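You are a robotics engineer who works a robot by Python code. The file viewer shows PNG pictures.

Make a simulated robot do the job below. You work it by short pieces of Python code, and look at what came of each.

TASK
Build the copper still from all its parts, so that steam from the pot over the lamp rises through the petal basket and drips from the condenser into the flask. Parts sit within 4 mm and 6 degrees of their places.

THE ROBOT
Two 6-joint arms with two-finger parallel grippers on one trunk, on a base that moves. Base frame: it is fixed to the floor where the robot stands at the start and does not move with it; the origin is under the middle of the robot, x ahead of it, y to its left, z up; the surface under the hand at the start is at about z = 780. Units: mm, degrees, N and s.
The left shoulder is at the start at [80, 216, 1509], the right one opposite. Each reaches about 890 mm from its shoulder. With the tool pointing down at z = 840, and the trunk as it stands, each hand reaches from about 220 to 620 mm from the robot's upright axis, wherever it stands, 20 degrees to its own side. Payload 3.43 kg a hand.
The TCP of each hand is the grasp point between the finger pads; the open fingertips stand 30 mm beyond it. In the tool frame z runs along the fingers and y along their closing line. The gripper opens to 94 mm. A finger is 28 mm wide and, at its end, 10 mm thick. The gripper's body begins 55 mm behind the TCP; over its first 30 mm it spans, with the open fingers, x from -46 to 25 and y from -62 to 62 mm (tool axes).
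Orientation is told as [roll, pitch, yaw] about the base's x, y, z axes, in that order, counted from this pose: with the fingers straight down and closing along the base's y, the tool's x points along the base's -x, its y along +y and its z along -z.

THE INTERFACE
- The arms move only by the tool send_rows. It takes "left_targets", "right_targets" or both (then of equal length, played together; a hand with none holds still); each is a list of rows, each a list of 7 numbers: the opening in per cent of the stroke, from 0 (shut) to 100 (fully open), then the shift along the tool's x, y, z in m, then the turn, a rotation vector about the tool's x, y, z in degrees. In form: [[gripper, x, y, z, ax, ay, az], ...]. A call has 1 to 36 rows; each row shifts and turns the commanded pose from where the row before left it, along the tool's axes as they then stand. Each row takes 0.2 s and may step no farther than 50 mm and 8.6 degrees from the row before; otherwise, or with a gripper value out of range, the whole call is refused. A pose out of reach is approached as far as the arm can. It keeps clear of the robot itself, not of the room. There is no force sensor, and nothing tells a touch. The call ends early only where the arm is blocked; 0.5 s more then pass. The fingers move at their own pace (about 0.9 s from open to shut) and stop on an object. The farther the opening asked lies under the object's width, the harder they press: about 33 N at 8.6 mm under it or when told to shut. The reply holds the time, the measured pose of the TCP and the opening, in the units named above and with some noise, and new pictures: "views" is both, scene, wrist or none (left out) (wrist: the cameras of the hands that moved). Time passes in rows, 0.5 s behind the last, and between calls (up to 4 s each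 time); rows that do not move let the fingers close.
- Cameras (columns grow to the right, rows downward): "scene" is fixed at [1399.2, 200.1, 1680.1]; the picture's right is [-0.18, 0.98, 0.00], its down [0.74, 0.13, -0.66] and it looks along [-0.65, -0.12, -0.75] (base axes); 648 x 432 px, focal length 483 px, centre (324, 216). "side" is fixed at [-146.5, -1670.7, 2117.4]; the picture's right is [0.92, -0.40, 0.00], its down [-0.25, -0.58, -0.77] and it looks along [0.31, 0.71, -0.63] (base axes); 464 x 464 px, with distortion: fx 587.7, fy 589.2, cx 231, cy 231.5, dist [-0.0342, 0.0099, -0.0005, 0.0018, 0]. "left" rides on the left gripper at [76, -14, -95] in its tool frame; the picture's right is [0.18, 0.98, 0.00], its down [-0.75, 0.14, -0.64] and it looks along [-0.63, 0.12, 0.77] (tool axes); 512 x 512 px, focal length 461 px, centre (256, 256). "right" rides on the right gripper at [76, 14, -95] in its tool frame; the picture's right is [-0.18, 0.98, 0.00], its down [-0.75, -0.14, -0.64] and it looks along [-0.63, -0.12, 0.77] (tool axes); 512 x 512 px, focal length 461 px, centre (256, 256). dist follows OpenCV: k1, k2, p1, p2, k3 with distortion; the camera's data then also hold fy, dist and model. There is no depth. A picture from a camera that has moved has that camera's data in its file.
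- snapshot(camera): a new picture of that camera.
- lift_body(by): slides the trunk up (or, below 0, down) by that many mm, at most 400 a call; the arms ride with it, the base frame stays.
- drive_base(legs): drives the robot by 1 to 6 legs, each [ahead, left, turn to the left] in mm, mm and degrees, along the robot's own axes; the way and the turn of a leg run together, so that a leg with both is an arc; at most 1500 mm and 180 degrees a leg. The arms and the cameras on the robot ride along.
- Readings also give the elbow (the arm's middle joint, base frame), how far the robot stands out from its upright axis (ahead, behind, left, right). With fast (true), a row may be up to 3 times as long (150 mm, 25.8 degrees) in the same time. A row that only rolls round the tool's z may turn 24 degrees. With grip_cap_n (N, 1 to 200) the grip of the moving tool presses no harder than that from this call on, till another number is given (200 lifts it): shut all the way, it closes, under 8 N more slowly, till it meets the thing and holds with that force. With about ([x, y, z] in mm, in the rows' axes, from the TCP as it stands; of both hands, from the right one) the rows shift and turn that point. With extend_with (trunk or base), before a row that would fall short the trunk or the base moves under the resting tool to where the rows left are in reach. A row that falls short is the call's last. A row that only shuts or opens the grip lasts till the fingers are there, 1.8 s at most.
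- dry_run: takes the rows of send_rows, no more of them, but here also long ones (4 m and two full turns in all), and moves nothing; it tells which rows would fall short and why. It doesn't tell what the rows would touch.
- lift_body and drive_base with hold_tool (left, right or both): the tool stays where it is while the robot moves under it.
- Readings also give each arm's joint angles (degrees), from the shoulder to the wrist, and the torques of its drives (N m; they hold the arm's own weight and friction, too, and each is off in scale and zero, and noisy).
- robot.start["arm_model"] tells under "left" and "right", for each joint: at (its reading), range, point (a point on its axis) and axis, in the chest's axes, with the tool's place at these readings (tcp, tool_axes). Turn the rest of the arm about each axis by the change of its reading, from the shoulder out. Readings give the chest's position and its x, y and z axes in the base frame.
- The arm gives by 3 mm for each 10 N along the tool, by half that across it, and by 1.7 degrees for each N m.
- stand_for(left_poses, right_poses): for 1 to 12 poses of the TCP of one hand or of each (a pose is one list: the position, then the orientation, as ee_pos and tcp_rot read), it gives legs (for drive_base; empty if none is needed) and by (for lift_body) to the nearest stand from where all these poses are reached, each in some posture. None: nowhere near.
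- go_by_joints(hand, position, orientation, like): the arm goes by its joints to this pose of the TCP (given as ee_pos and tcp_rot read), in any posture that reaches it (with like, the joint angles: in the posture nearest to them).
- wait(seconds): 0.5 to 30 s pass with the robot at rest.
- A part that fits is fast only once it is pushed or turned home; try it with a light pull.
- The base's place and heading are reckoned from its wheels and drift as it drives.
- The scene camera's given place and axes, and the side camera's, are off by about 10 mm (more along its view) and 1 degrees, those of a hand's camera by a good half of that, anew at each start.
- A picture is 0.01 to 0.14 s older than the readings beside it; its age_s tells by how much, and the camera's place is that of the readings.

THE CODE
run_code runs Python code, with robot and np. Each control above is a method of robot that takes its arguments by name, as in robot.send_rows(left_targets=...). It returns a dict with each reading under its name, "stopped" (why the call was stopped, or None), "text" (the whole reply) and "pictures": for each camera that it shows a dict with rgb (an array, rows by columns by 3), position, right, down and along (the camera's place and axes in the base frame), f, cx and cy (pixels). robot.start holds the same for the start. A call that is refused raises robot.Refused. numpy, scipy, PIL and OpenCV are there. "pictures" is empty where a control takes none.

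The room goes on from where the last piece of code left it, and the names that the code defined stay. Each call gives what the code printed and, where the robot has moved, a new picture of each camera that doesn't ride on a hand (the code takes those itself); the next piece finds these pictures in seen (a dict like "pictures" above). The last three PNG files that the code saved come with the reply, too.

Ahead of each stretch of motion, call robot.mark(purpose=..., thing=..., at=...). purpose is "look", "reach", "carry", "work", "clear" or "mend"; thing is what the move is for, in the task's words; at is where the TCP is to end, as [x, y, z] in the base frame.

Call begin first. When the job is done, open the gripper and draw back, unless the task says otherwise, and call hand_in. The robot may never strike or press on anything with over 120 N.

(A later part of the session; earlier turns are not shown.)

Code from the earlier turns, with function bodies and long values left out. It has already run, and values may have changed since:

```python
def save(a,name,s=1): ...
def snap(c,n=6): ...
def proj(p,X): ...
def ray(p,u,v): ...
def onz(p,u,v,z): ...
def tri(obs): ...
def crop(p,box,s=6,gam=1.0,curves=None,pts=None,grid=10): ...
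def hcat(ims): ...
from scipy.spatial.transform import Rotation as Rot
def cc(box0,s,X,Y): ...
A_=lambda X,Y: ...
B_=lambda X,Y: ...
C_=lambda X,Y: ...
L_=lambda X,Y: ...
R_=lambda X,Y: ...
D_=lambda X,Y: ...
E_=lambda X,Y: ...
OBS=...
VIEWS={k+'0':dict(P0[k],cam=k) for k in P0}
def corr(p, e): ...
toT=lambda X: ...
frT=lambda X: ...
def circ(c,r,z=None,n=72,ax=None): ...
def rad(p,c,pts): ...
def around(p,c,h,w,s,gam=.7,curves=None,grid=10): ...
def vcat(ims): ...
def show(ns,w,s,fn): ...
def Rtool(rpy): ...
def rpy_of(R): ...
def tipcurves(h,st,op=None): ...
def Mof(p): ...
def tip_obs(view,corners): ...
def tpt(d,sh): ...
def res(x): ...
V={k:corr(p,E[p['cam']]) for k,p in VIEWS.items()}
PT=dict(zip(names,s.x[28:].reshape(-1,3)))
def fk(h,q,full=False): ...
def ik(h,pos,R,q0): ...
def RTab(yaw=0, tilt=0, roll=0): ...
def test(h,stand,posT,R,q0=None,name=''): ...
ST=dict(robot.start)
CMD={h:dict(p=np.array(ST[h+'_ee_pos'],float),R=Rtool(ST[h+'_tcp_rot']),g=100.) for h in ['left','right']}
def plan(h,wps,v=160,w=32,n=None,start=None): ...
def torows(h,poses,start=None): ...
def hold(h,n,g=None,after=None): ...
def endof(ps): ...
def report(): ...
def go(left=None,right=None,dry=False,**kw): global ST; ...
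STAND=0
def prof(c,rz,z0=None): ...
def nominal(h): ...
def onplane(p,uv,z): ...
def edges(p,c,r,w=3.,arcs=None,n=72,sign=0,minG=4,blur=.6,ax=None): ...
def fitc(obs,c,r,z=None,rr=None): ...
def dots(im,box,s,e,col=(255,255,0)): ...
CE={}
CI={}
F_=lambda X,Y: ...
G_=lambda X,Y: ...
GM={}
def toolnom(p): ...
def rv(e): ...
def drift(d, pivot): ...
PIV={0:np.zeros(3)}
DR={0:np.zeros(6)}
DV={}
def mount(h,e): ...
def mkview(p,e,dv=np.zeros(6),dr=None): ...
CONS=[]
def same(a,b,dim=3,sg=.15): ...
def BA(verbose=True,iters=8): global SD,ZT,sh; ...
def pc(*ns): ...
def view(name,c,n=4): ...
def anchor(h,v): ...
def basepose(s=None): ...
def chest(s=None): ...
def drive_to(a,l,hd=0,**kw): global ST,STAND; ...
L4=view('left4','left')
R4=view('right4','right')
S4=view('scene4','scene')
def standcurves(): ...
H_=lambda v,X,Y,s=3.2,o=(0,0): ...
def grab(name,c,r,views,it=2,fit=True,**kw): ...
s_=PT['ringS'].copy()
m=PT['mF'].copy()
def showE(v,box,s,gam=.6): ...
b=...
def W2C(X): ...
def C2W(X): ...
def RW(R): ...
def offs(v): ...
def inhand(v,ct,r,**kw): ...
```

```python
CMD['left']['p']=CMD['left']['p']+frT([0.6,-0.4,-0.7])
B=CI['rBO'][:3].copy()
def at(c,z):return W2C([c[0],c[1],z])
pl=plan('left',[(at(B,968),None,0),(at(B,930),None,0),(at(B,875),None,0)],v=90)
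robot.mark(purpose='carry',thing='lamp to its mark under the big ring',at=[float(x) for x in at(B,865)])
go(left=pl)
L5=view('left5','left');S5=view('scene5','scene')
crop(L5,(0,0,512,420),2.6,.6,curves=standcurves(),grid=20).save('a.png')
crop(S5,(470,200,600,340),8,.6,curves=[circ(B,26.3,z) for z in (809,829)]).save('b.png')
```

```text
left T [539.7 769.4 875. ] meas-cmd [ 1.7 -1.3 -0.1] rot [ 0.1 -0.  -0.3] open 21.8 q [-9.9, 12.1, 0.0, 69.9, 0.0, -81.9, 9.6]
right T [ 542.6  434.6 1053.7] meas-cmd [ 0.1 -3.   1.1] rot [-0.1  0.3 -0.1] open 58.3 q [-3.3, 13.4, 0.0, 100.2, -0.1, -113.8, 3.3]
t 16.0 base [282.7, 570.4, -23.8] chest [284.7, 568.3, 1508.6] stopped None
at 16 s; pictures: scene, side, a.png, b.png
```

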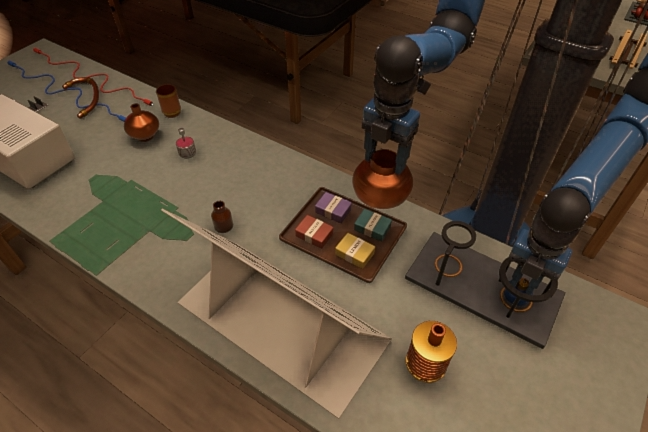

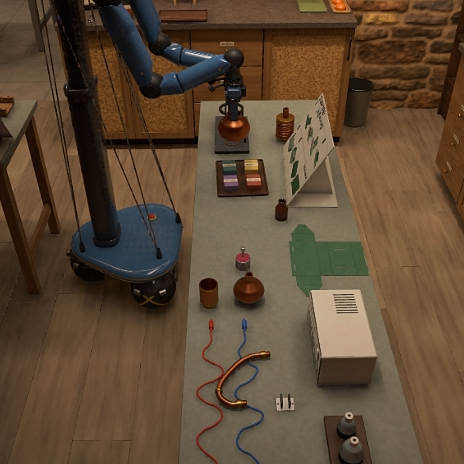

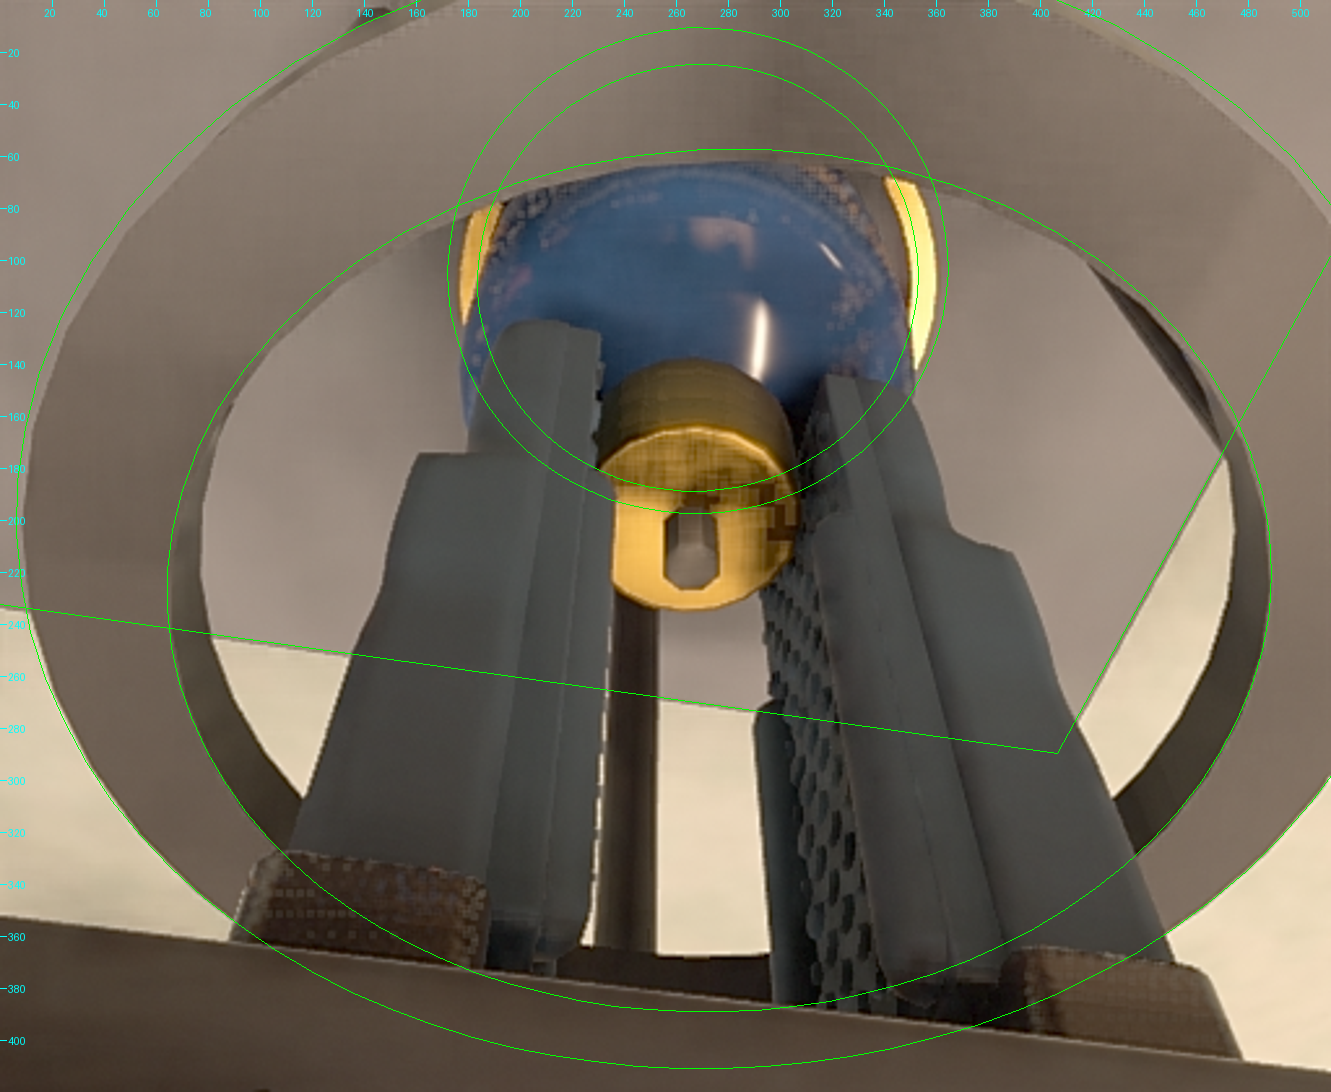

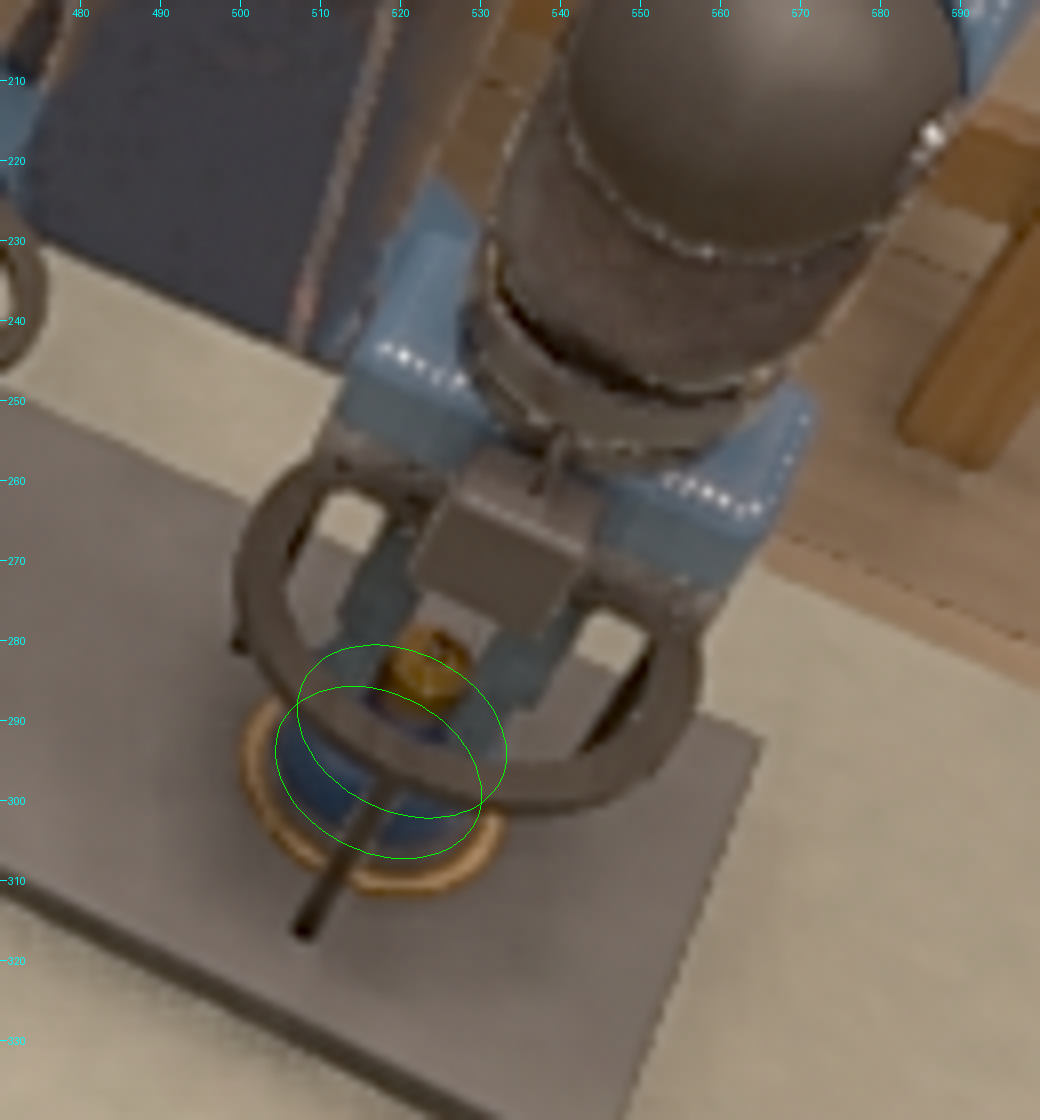

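```python
def addE(name,v,**kw):
    e=edges(V[v],CI[name][:3],CI[name][3],**kw);CE[name][v]=e;return len(e)
def addE2(name,v,**kw):
    x=grab(None,CI[name][:3],CI[name][3],{v:kw},rr=CI[name][3],z=CI[name][2]);kw['w']=2;e=edges(V[v],x[:3],x[3],**kw);CE[name][v]=e;return len(e)
print(addE2('rBI','left5',arcs=[(155,190),(345,385),(245,290)],w=5),addE2('rBO','left5',arcs=[(140,172),(20,40)],w=5),addE2('mLO','left5',arcs=[(335,375),(175,195)],sign=-1,w=4))
BA();pc('rBO','rBI','mLO');print('tcp',toT(V['left5']['Tt']),DV['left5'],offs('left5'))
showE('left5',(0,0,512,420),2.6).save('a.png')
```

```text
None [539.9 778.4 884.7] r 44.92 res 1.82 {'left5': 26}
None [538.2 778.3 884.6] r 55.76 res 0.41 {'left5': 9}
None [539.8 778.4 803.3] r 32.36 res 0.28 {'left5': 12}
13 8 12
scene [0.16, 0.57, -11.98, -0.28, 0.18, -0.05] [3.23, 3.03, 2.45, 0.15, 0.15, 0.1]
side [6.79, 0.28, 5.23, 0.09, -0.13, 0.37] [6.6, 5.83, 8.46, 0.16, 0.18, 0.21]
left [-2.98, 1.13, 14.23, 0.25, 0.22, -0.35] [0.28, 0.47, 0.83, 0.09, 0.11, 0.1]
right [2.96, -3.41, -2.23, 0.13, 0.12, 0.08] [0.46, 0.6, 0.93, 0.16, 0.16, 0.11]
zt 780.8 tip [13.6  0.7 30.1] drift {1: [2.49, 1.46, -0.01, 0.03, -0.01, 0.64]} it 4
large [('tip:right1', 1.6)]
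rBO [538.9 779.  884.4] r 55.81 sd [1.3 1.2 1.  0.2]
rBI [538.9 778.8 884.5] r 44.95 sd [1.3 1.2 1.  0.2]
mLO [538.9 779.  802.9] r 32.43 sd [1.3 1.2 1.  0.1]
tcp [538.5 776.8 875.7] [-0.5  0.2  0.3  0.1 -0.   0. ] (array([ 0.3, -1.8,  0.5]), array([ 0.2, -0. , -0.3]))
at 16 s; pictures: a.png
```

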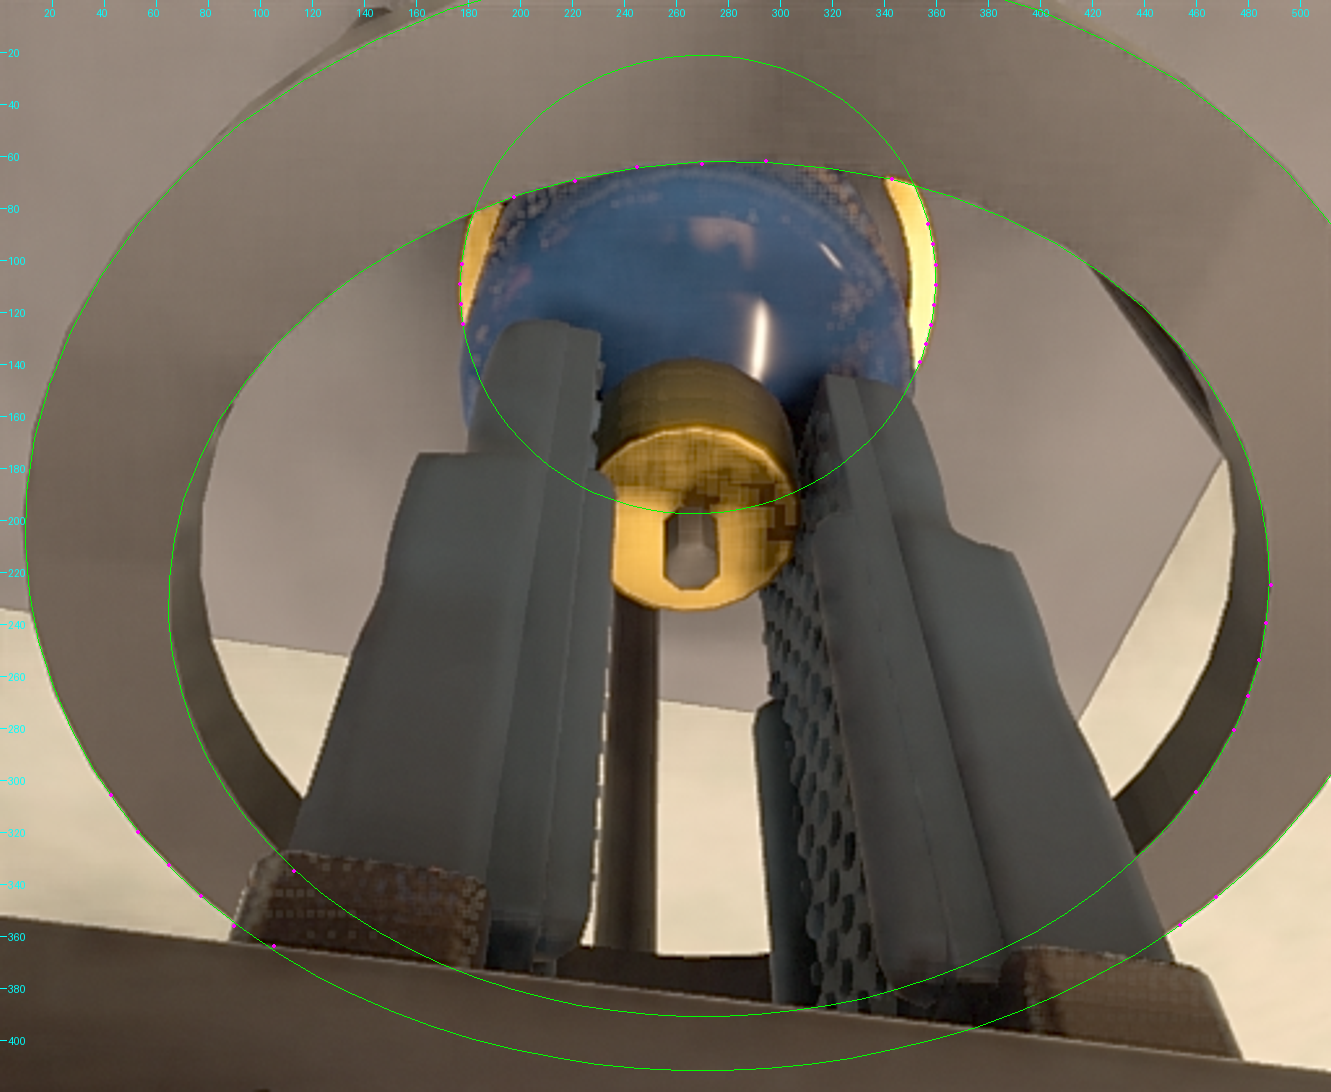

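```python
def nudge(h,v,target):
    """commanded position that brings the TCP seen in view v to target (true frame)"""
    return VIEWS[v]['cmd']['p']+W2C(target)-W2C(V[v]['Tt'])
B=CI['rBO'][:3].copy()
g=nudge('left','left5',np.r_[B[:2],863.6]-frT([0,.2,0]))
pl=plan('left',[(g+[0,0,7],None,0),(g,None,0)],v=25)
go(left=pl)
robot.mark(purpose='clear',thing='lamp',at=[float(x) for x in g+[0,0,100]])
pl=hold('left',2,36);pl+=plan('left',[(g+[0,0,95],None,36)],v=130,start=endof(pl))
go(left=pl)
L6=view('left6','left');S6=view('scene6','scene')
crop(L6,(60,0,460,330),3.5,.6,curves=[circ(B,11,846),circ(B,26.3,818),circ(B,29.1,803)],grid=20).save('a.png')
crop(S6,(480,240,570,330),10,.6,curves=[circ(B,11,846),circ(B,26.3,818)]).save('b.png')
```

```text
left T [540.7 769.8 866.2] meas-cmd [ 2.2 -2.9  3.2] rot [ 0.1 -0.2 -0.3] open 21.8 q [-9.5, 12.7, 0.0, 67.2, 0.0, -79.7, 9.3]
right T [ 540.4  434.  1053.5] meas-cmd [-2.  -3.6  0.9] rot [ 0.   0.2 -0.1] open 58.3 q [-3.3, 13.4, 0.0, 100.2, -0.1, -113.8, 3.3]
t 17.2 base [282.6, 570.4, -23.8] chest [283.0, 569.1, 1508.0] stopped None
left T [540.3 771.1 959. ] meas-cmd [ 1.9 -1.5  1. ] rot [ 0.1 -0.2 -0.3] open 34.1 q [-9.7, 10.4, 0.0, 87.4, 0.0, -97.5, 9.4]
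right T [ 541.9  434.1 1052.6] meas-cmd [-0.5 -3.5 -0. ] rot [-0.1  0.2 -0.1] open 58.3 q [-3.3, 13.4, 0.0, 100.2, -0.1, -113.8, 3.3]
t 19.4 base [282.7, 570.4, -23.8] chest [283.0, 569.6, 1508.7] stopped None
at 19 s; pictures: scene, side, a.png, b.png
```

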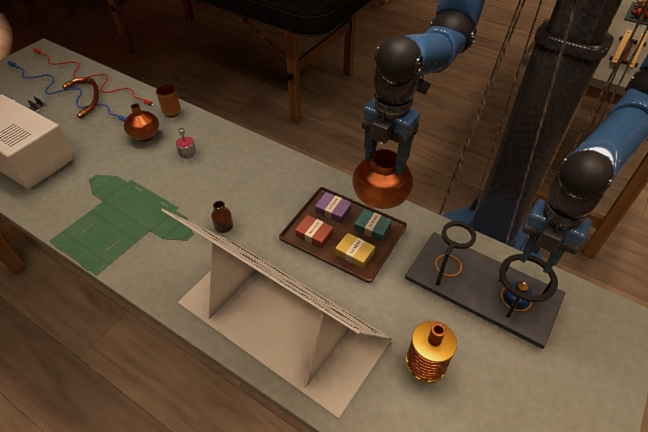

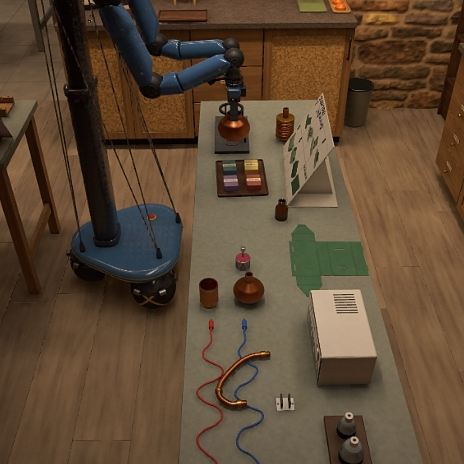

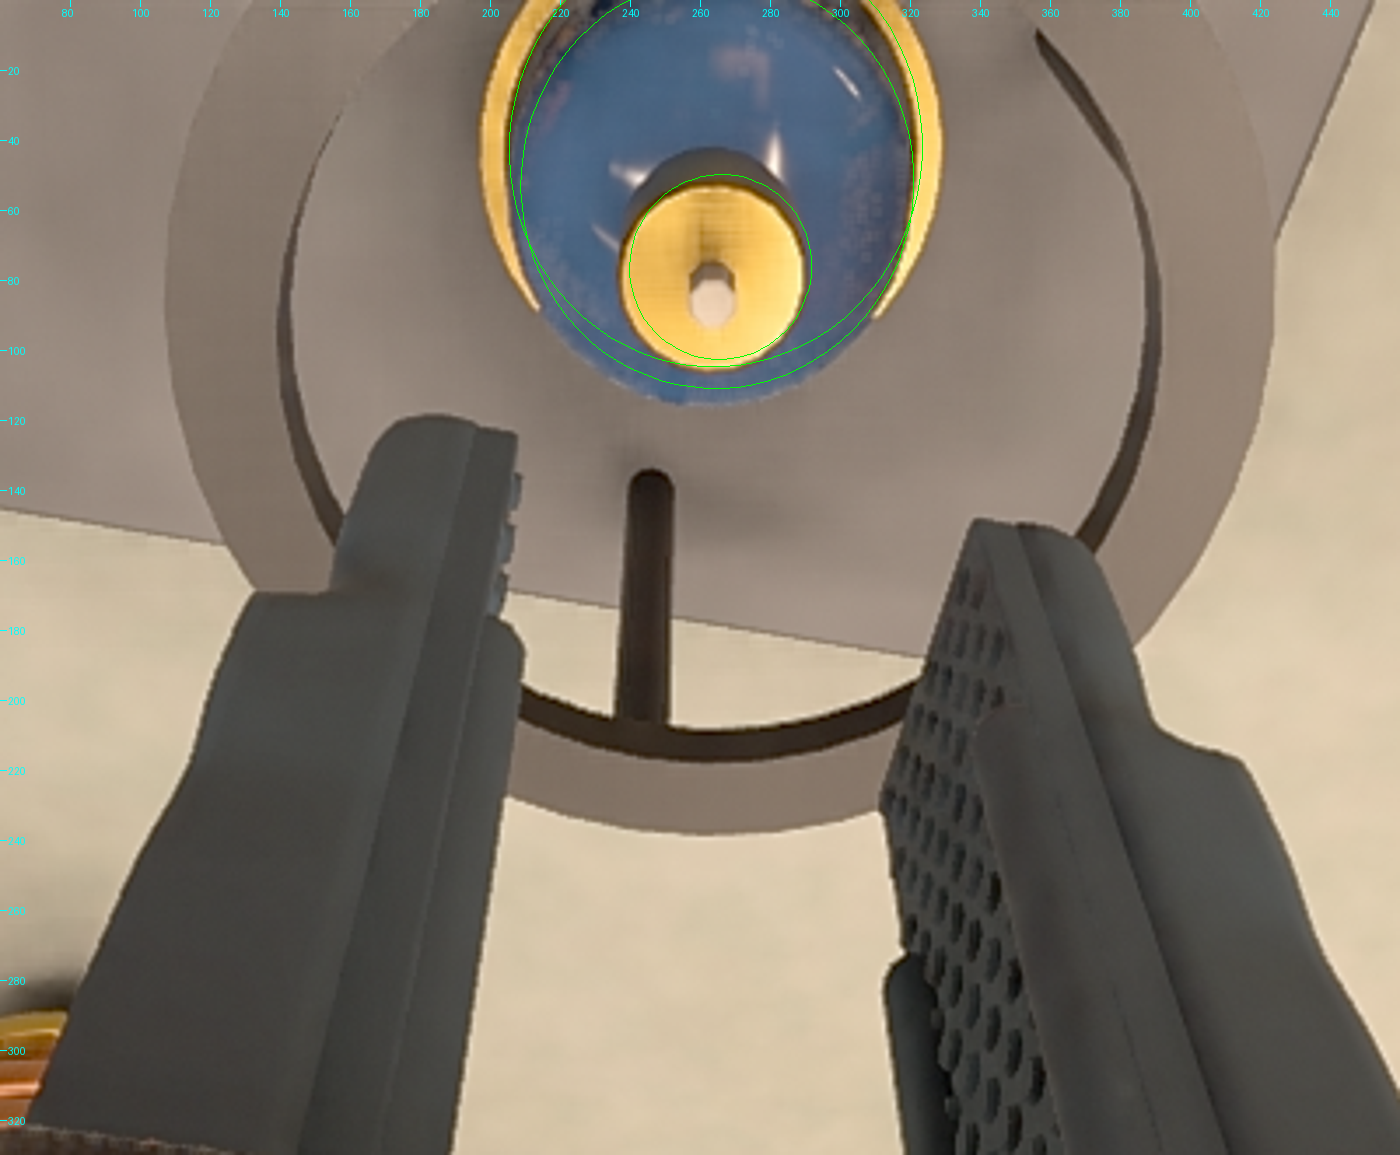

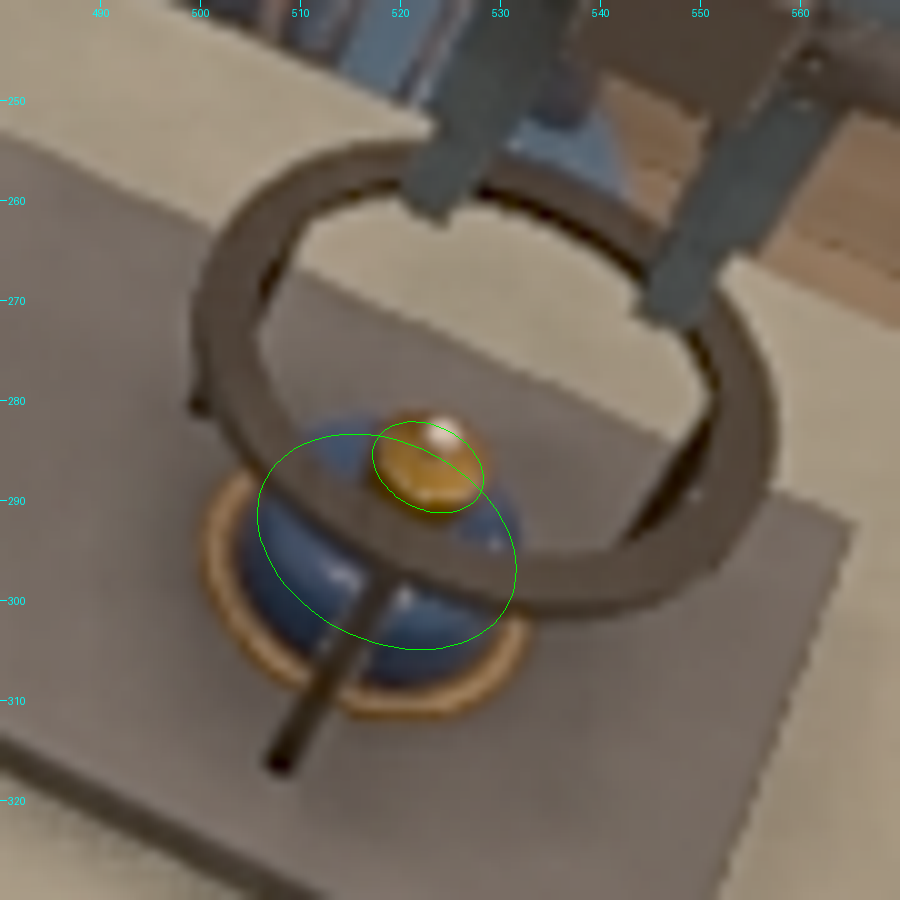

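```python
print(addE2('rBI','left6',arcs=[(165,195),(335,375),(72,108)],sign=1,w=5),addE2('rBO','left6',arcs=[(150,195),(345,395),(75,105)],w=5),addE2('mLO','left6',arcs=[(320,400),(140,220)],sign=-1,w=5))
BA(False);pc('rBO','mLO')
for z in (846,847.5):grab(None,np.r_[B[:2],z],10.74,{'left6':dict(sign=-1,w=5)},z=z)
S6=V['scene6'];D6=view('side6','side');R6=view('right6','right')
c=R6['TR']@[0,0,15.8]+R6['Tt'];print(toT(c))
PP=[(40,0),(45,5),(54,18),(60,32),(61.5,45),(58,58),(50,69),(29,83),(29,99)]
cv=[circ(c,r,c[2]-99.2+h) for r,h in PP]
vcat([hcat([around(V['scene6'],c,c[2]-50,40,10,.6),around(V['scene6'],c,c[2]-50,40,10,.6,curves=cv)]),hcat([around(D6,c,c[2]-50,25,16,.6),around(D6,c,c[2]-50,25,16,.6,curves=cv)])]).save('a.png')
p=V['left0'];cvv=[np.array([[x,y,z] for x,y,z in [(0,0,30),(0,0,-55),(25,0,-55),(76,-14,-95),(25,0,-130)]])@p['TR'].T+p['Tt']]
p=V['right0'];cvv+=[np.array([[x,y,z] for x,y,z in [(0,0,30),(0,0,-55),(25,0,-55),(76,14,-95),(25,0,-130)]])@p['TR'].T+p['Tt']]
hcat([crop(V['side0'],(160,40,220,125),11,.5,curves=cvv),crop(V['side0'],(195,110,260,195),11,.5,curves=cvv)]).save('b.png')
```

```text
None [539.7 778.3 884.5] r 44.95 res 0.19 {'left6': 21}
None [539.9 778.3 884.4] r 55.81 res 0.21 {'left6': 23}
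None [539.8 778.4 802.9] r 32.43 res 0.12 {'left6': 32}
21 23 32
rBO [538.9 778.6 884.4] r 55.74 sd [1.3 1.2 0.9 0.2]
mLO [538.9 778.7 802.9] r 32.43 sd [1.3 1.2 1.  0.1]
None [539.5 778.5 846. ] r 10.94 res 0.13 {'left6': 72}
None [539.  778.4 847.5] r 10.86 res 0.13 {'left6': 72}
[ 546.3  442.7 1036.8]
at 19 s; pictures: a.png, b.png
```

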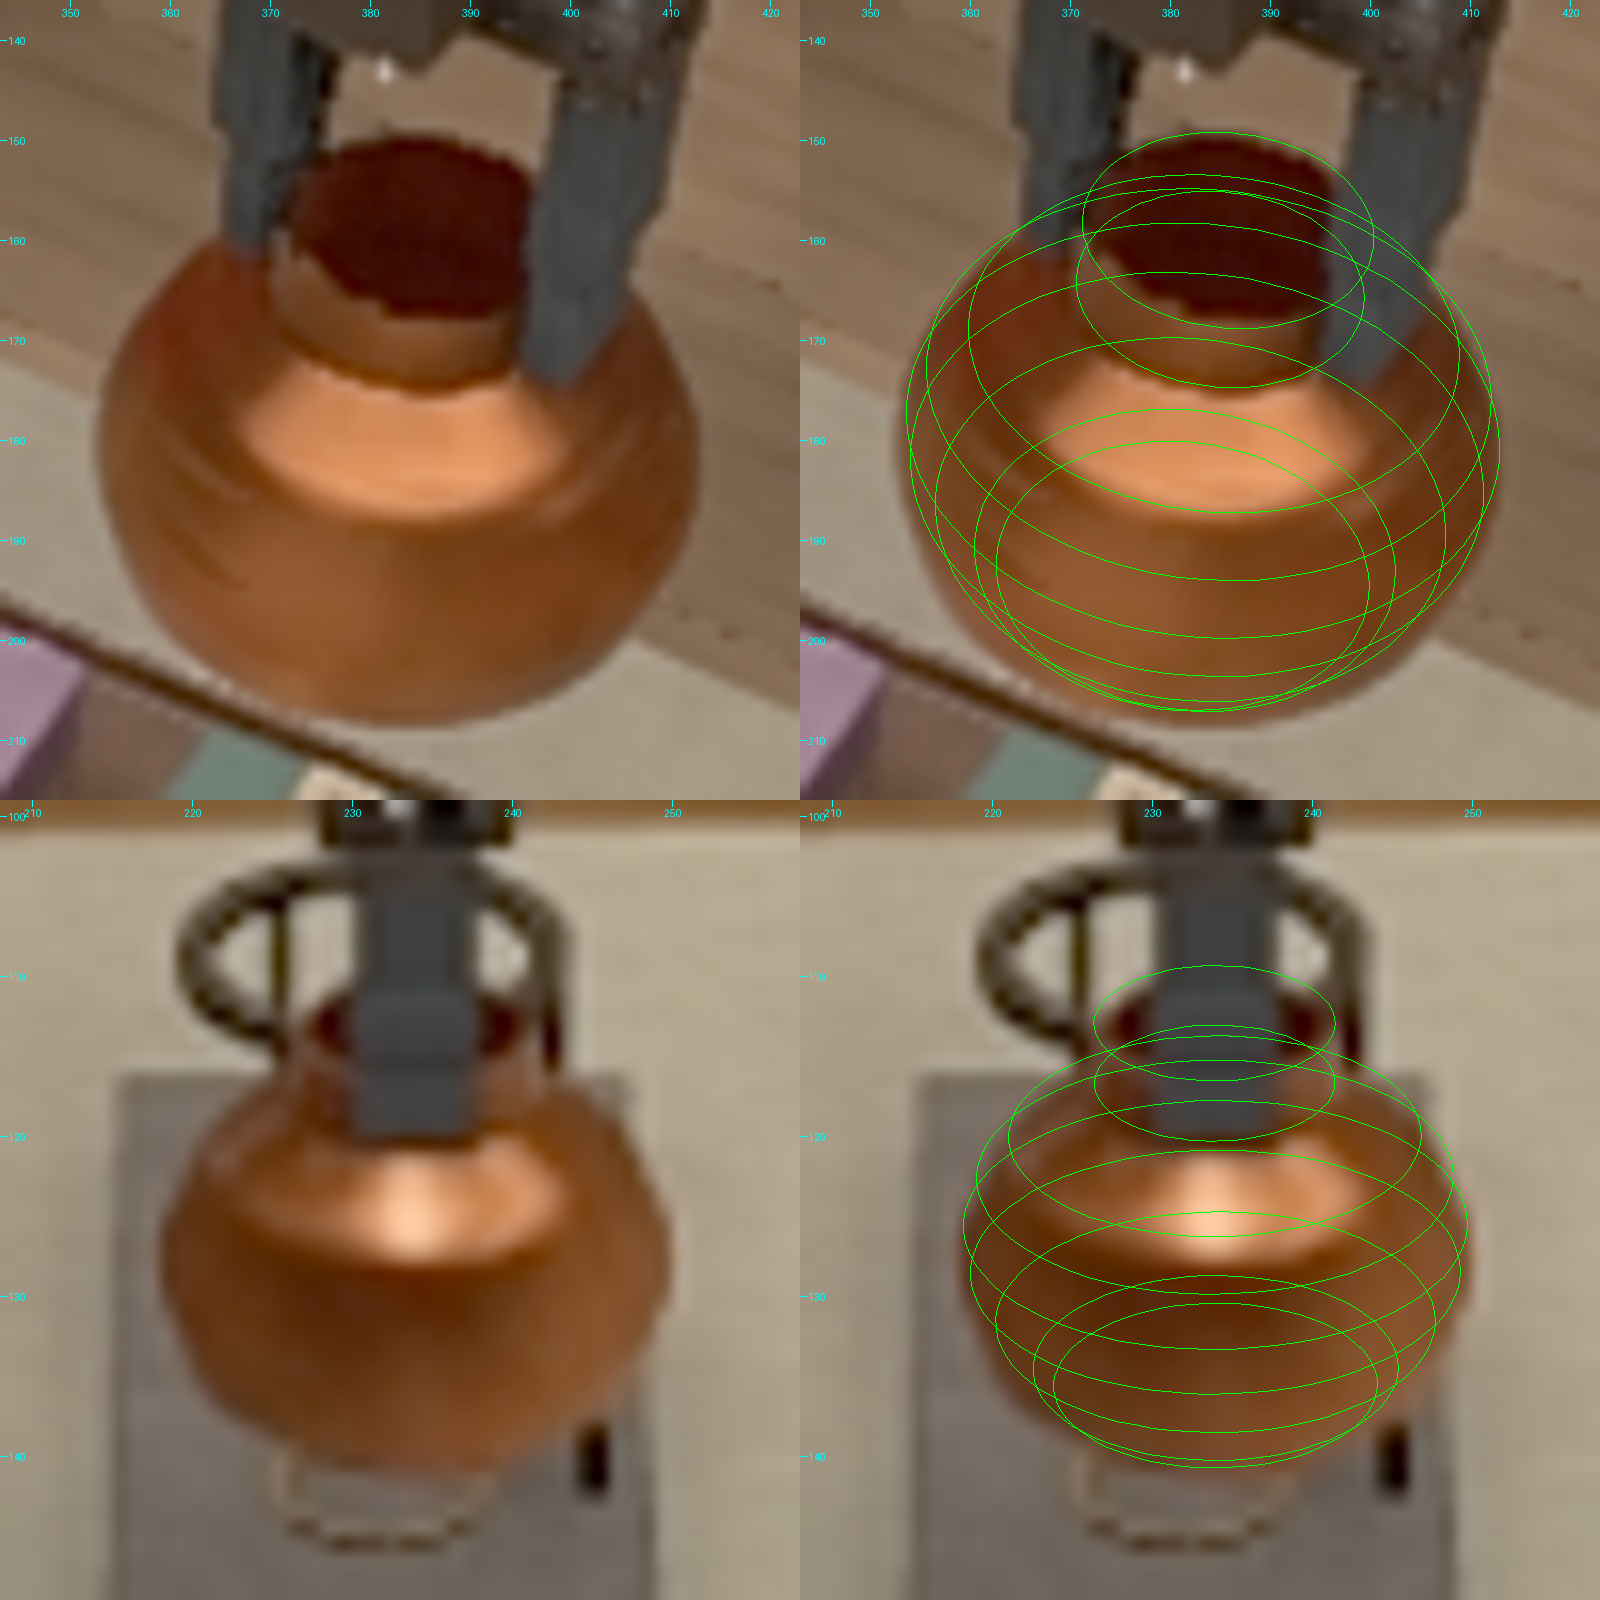

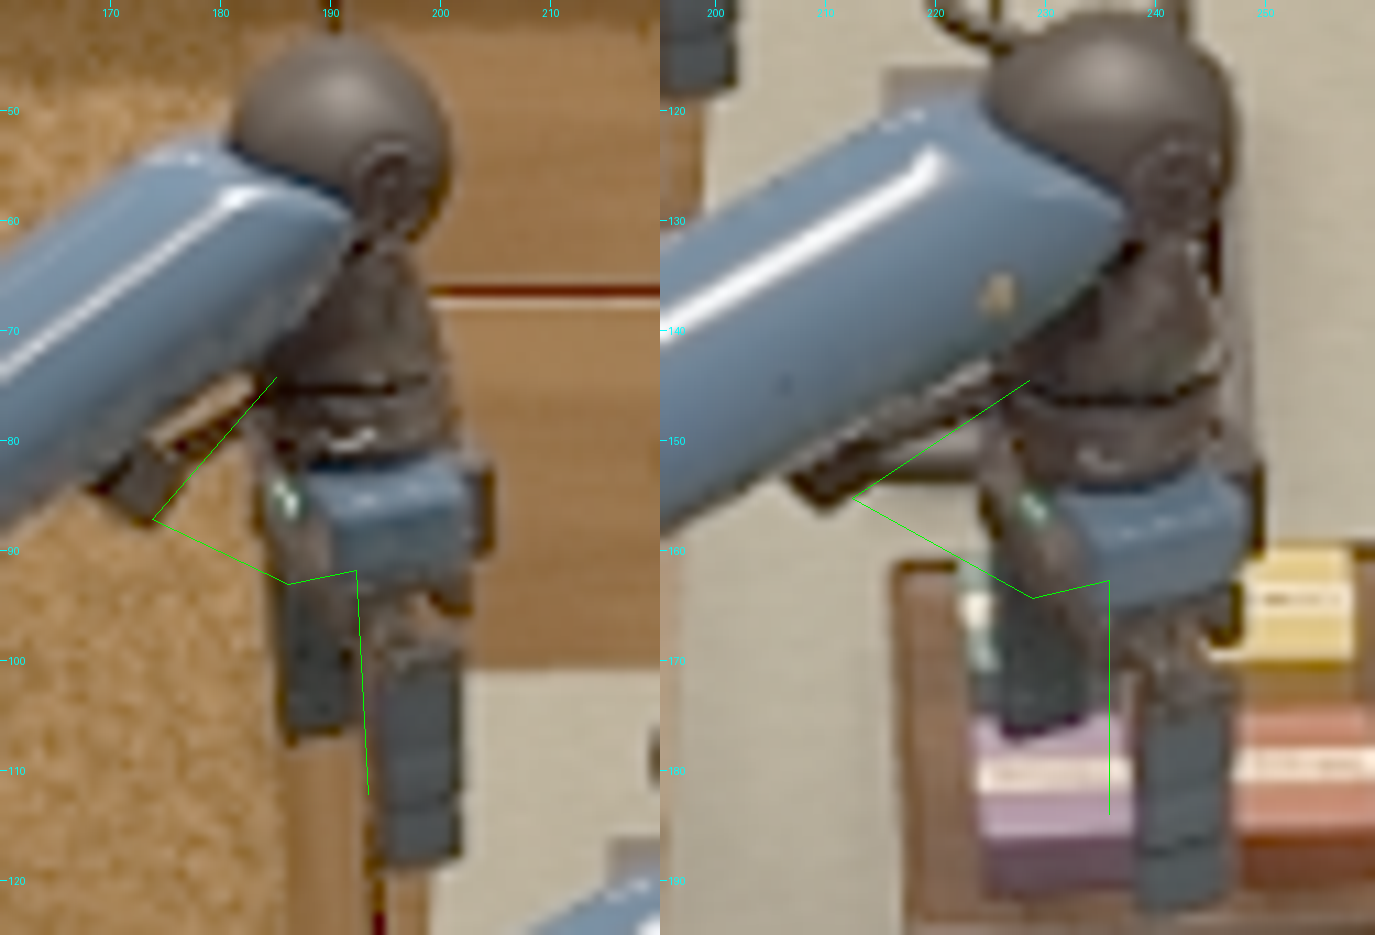

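```python
print(offs('right6'),offs('left6'))
CMD['right']['p']=CMD['right']['p']+frT([-0.5,-3,0.5]);CMD['left']['p']=CMD['left']['p']+frT([1,-1.5,0.7])
B=CI['rBO'][:3].copy()
WT=lambda a,l,z:W2C(frT([a,l,z]))
pr=plan('right',[(WT(540,700,1048),RW(RTab(18)),0),(at(B,1025),RW(RTab(24)),0),(at(B,1008),RW(RTab(25)),0)],v=130)
pl=plan('left',[(WT(540,975,1020),RW(RTab(-5,25)),55)],v=130)
go(pl,pr,dry=True)
robot.mark(purpose='carry',thing='pot onto the big ring over the lamp',at=[float(x) for x in at(B,993)])
go(pl,pr)
R7=view('right7','right');S7=view('scene7','scene');L7=view('left7','left');D7=view('side7','side')
hcat([crop(R7,(0,0,512,420),1.8,.6,curves=standcurves(),grid=20),crop(L7,(0,0,512,420),1.8,.6,curves=standcurves(),grid=20)]).save('a.png')
c=R7['TR']@[0,0,15.8]+R7['Tt'];print(toT(c),offs('right7'))
hcat([crop(S7,(480,200,590,330),8,.6),crop(S7,(480,200,590,330),8,.6,curves=[circ(B,55.7),circ(B,25.7,c[2]),circ(B,62,c[2]-57)])]).save('b.png')
crop(D7,(200,60,270,160),10,.6,curves=[circ(B,55.7)]).save('c.png')
```

```text
(array([ 0. , -2.6,  0.2]), array([-0. ,  0.1, -0. ])) (array([ 0.5, -2.8,  1.3]), array([ 0.1, -0.2, -0.3]))
16 rows: every row is in reach
left T [ 543.   967.5 1020.1] meas-cmd [0.8 0.3 0.2] rot [-0.   0.1 -0.2] open 51.6 q [21.9, 0.8, 0.0, 106.8, 11.0, -85.1, -25.6]
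right T [ 538.9  771.5 1007. ] meas-cmd [ 0.   0.6 -1. ] rot [0.1 0.4 0.2] open 58.3 q [-40.9, 33.4, 0.0, 60.8, 0.3, -94.3, 15.5]
t 23.1 base [282.7, 570.4, -23.8] chest [284.1, 570.4, 1508.5] stopped None
[538.9 779.9 991.8] (array([ 0.1,  1.2, -0.4]), array([0.1, 0.2, 0.1]))
at 23 s; pictures: scene, side, a.png, b.png, c.png
```

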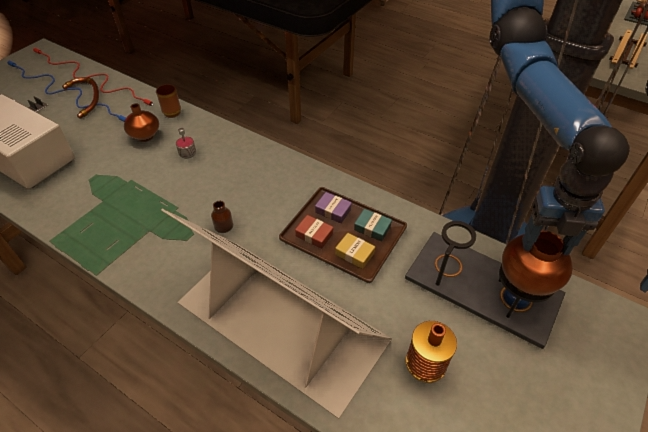

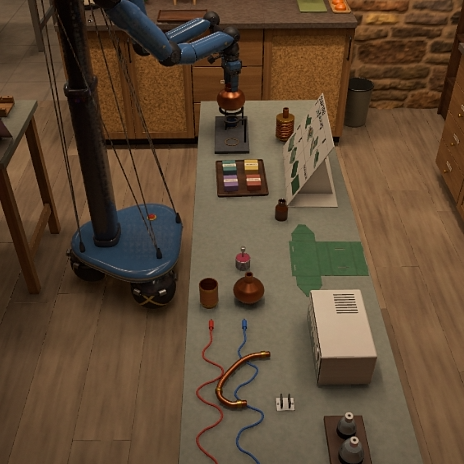

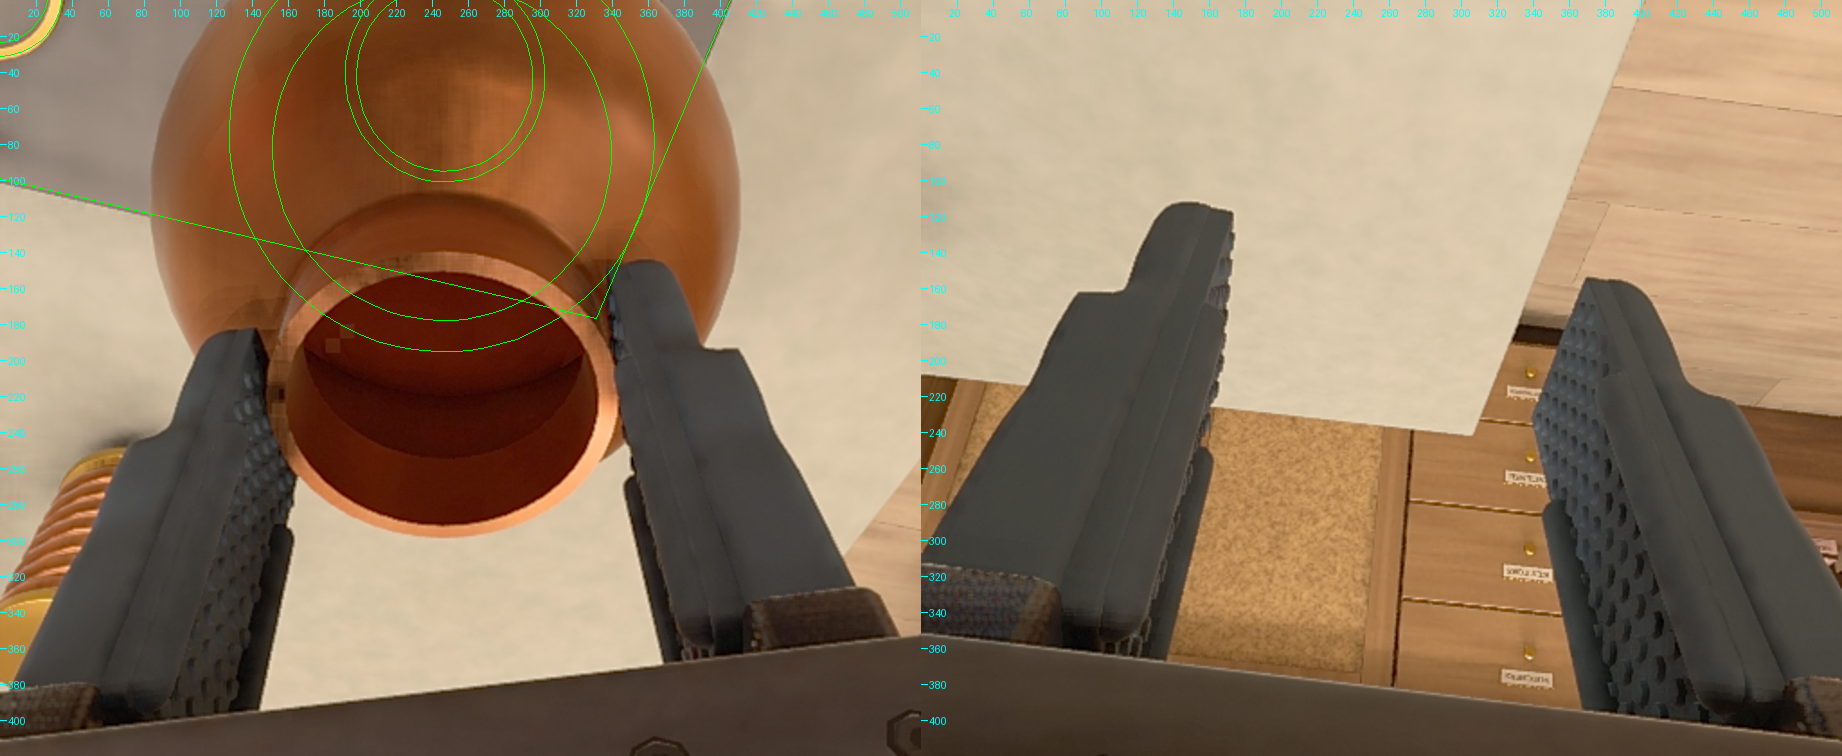

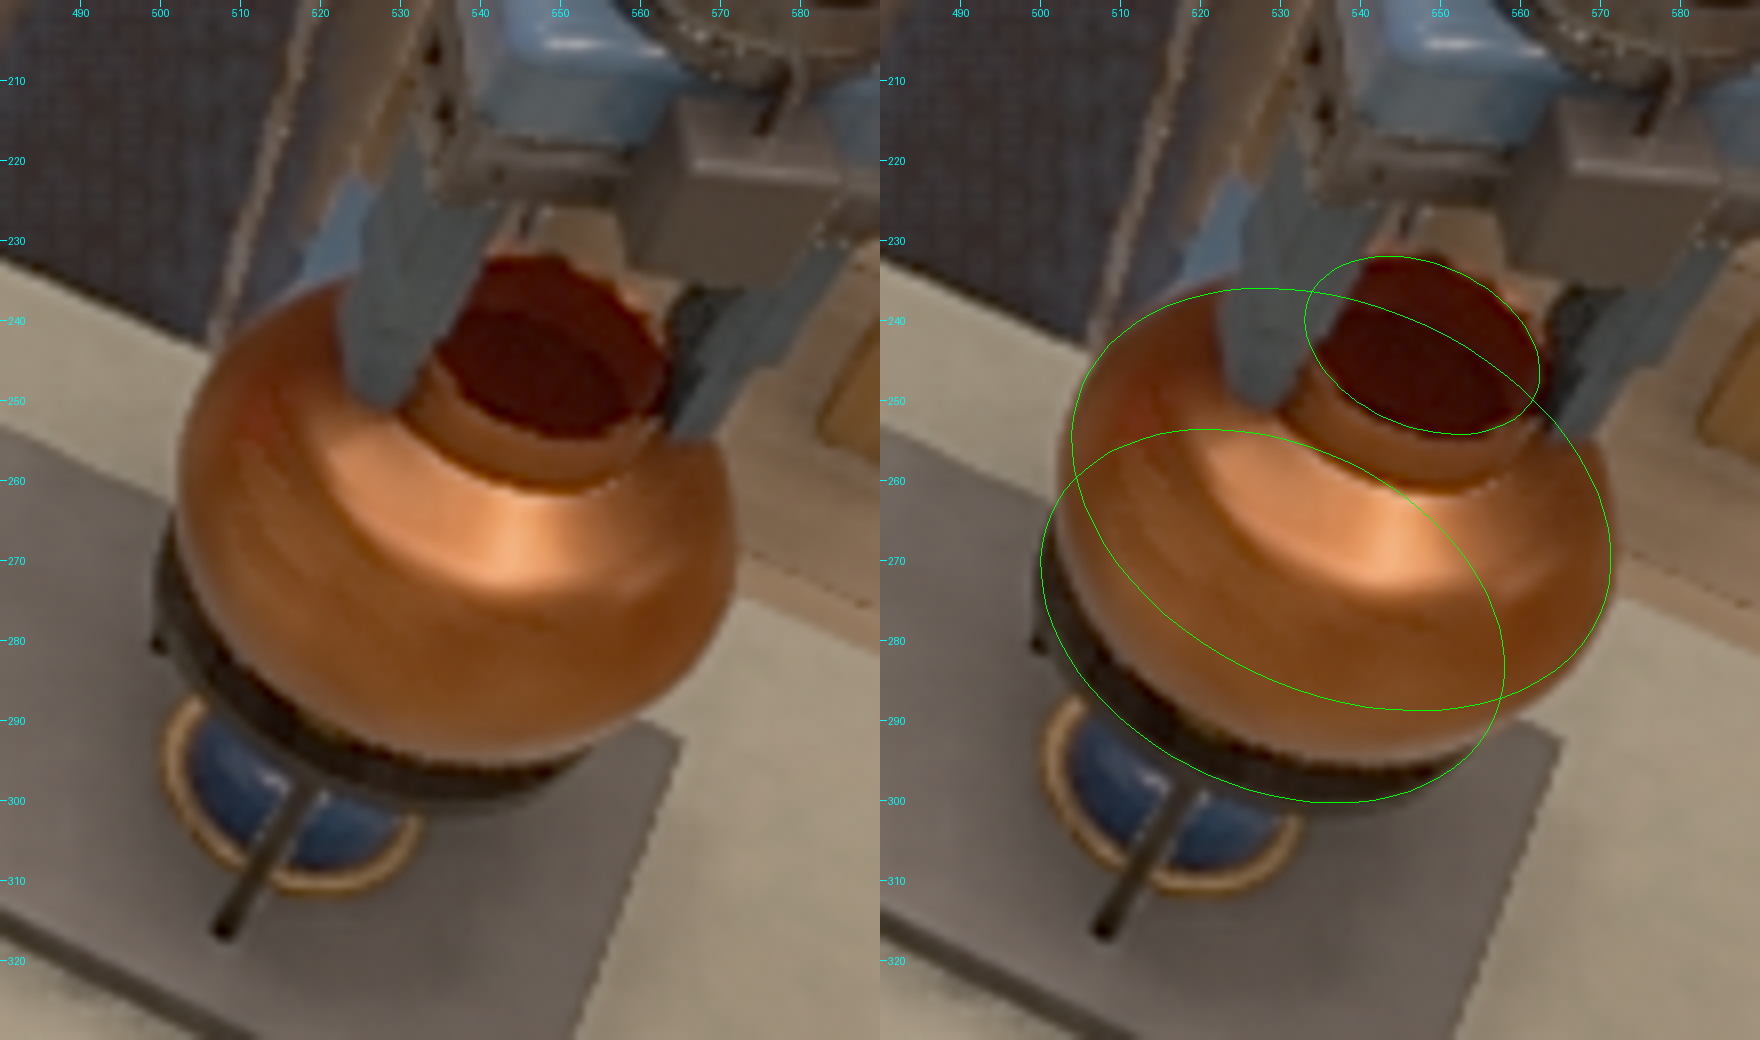

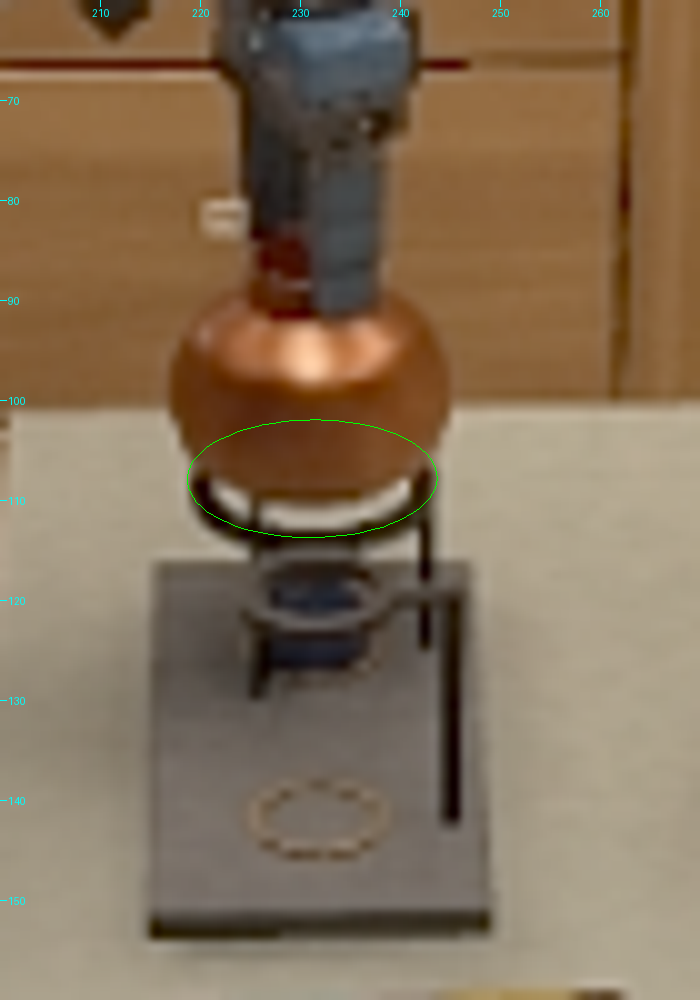

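```python
x=grab(None,c,25.7,{'scene7':dict(sign=1,w=2,arcs=[(20,170),(250,330)])},z=c[2])
inhand('right7',[0,0,16],CI['potI'][3],sign=1)
def quick(h):
    p=robot.snapshot(camera=h)['pictures'][h];Rm,tm=GM[h];Rc=Mof(p)@Rm.T;t=(p['position']-Rc@tm+np.array(ST[h+'_ee_pos']))/2
    print(h,'lag',toT(t-CMD[h]['p']),'true',toT(C2W(t)),'tq',ST[h+'_joint torques']);return t-CMD[h]['p']
quick('right')
g=CMD['right']['p']+frT([-0.2,-1.0,0]);g[2]=991.
go(right=plan('right',[(g+[0,0,8],None,0),(g,None,0)],v=20));quick('right')
S8=view('scene8','scene');R8=view('right8','right');D8=view('side8','side');inhand('right8',[0,0,16],CI['potI'][3],sign=1)
hcat([crop(S8,(480,200,590,330),8,.6),crop(D8,(200,70,270,150),10,.6)]).save('b.png')
```

```text
None [539.  779.1 991.8] r 27.00 res 0.2 {'scene7': 36}
None [539.  780.  991.7] r 25.67 res 0.13 {'right7': 70}
right7 in hand [-0.2  0.1 15.9]
right lag [ 0.1  1.2 -0.4] true [ 539.   779.8 1007.6] tq [-1.39, 20.0, 0.71, 7.38, 0.02, -0.07, -0.12]
left T [ 543.   967.3 1020.2] meas-cmd [0.8 0.1 0.3] rot [ 0.   0.1 -0.1] open 51.6 q [21.9, 0.8, 0.0, 106.8, 11.0, -85.1, -25.6]
right T [538.6 770.  991.5] meas-cmd [-0.1  0.1  0.5] rot [0.1 0.4 0.2] open 58.3 q [-40.7, 33.5, 0.0, 57.8, 0.4, -91.3, 15.3]
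t 24.6 base [282.7, 570.4, -23.8] chest [283.9, 570.0, 1508.5] stopped None
right lag [0.2 0.4 0.9] true [538.9 778.1 991.9] tq [-0.84, 19.52, 0.61, 7.64, 0.05, -0.1, -0.14]
None [539.  778.3 975.9] r 25.67 res 0.14 {'right8': 70}
right8 in hand [-0.2  0.1 15.9]
at 25 s; pictures: scene, side, b.png
```

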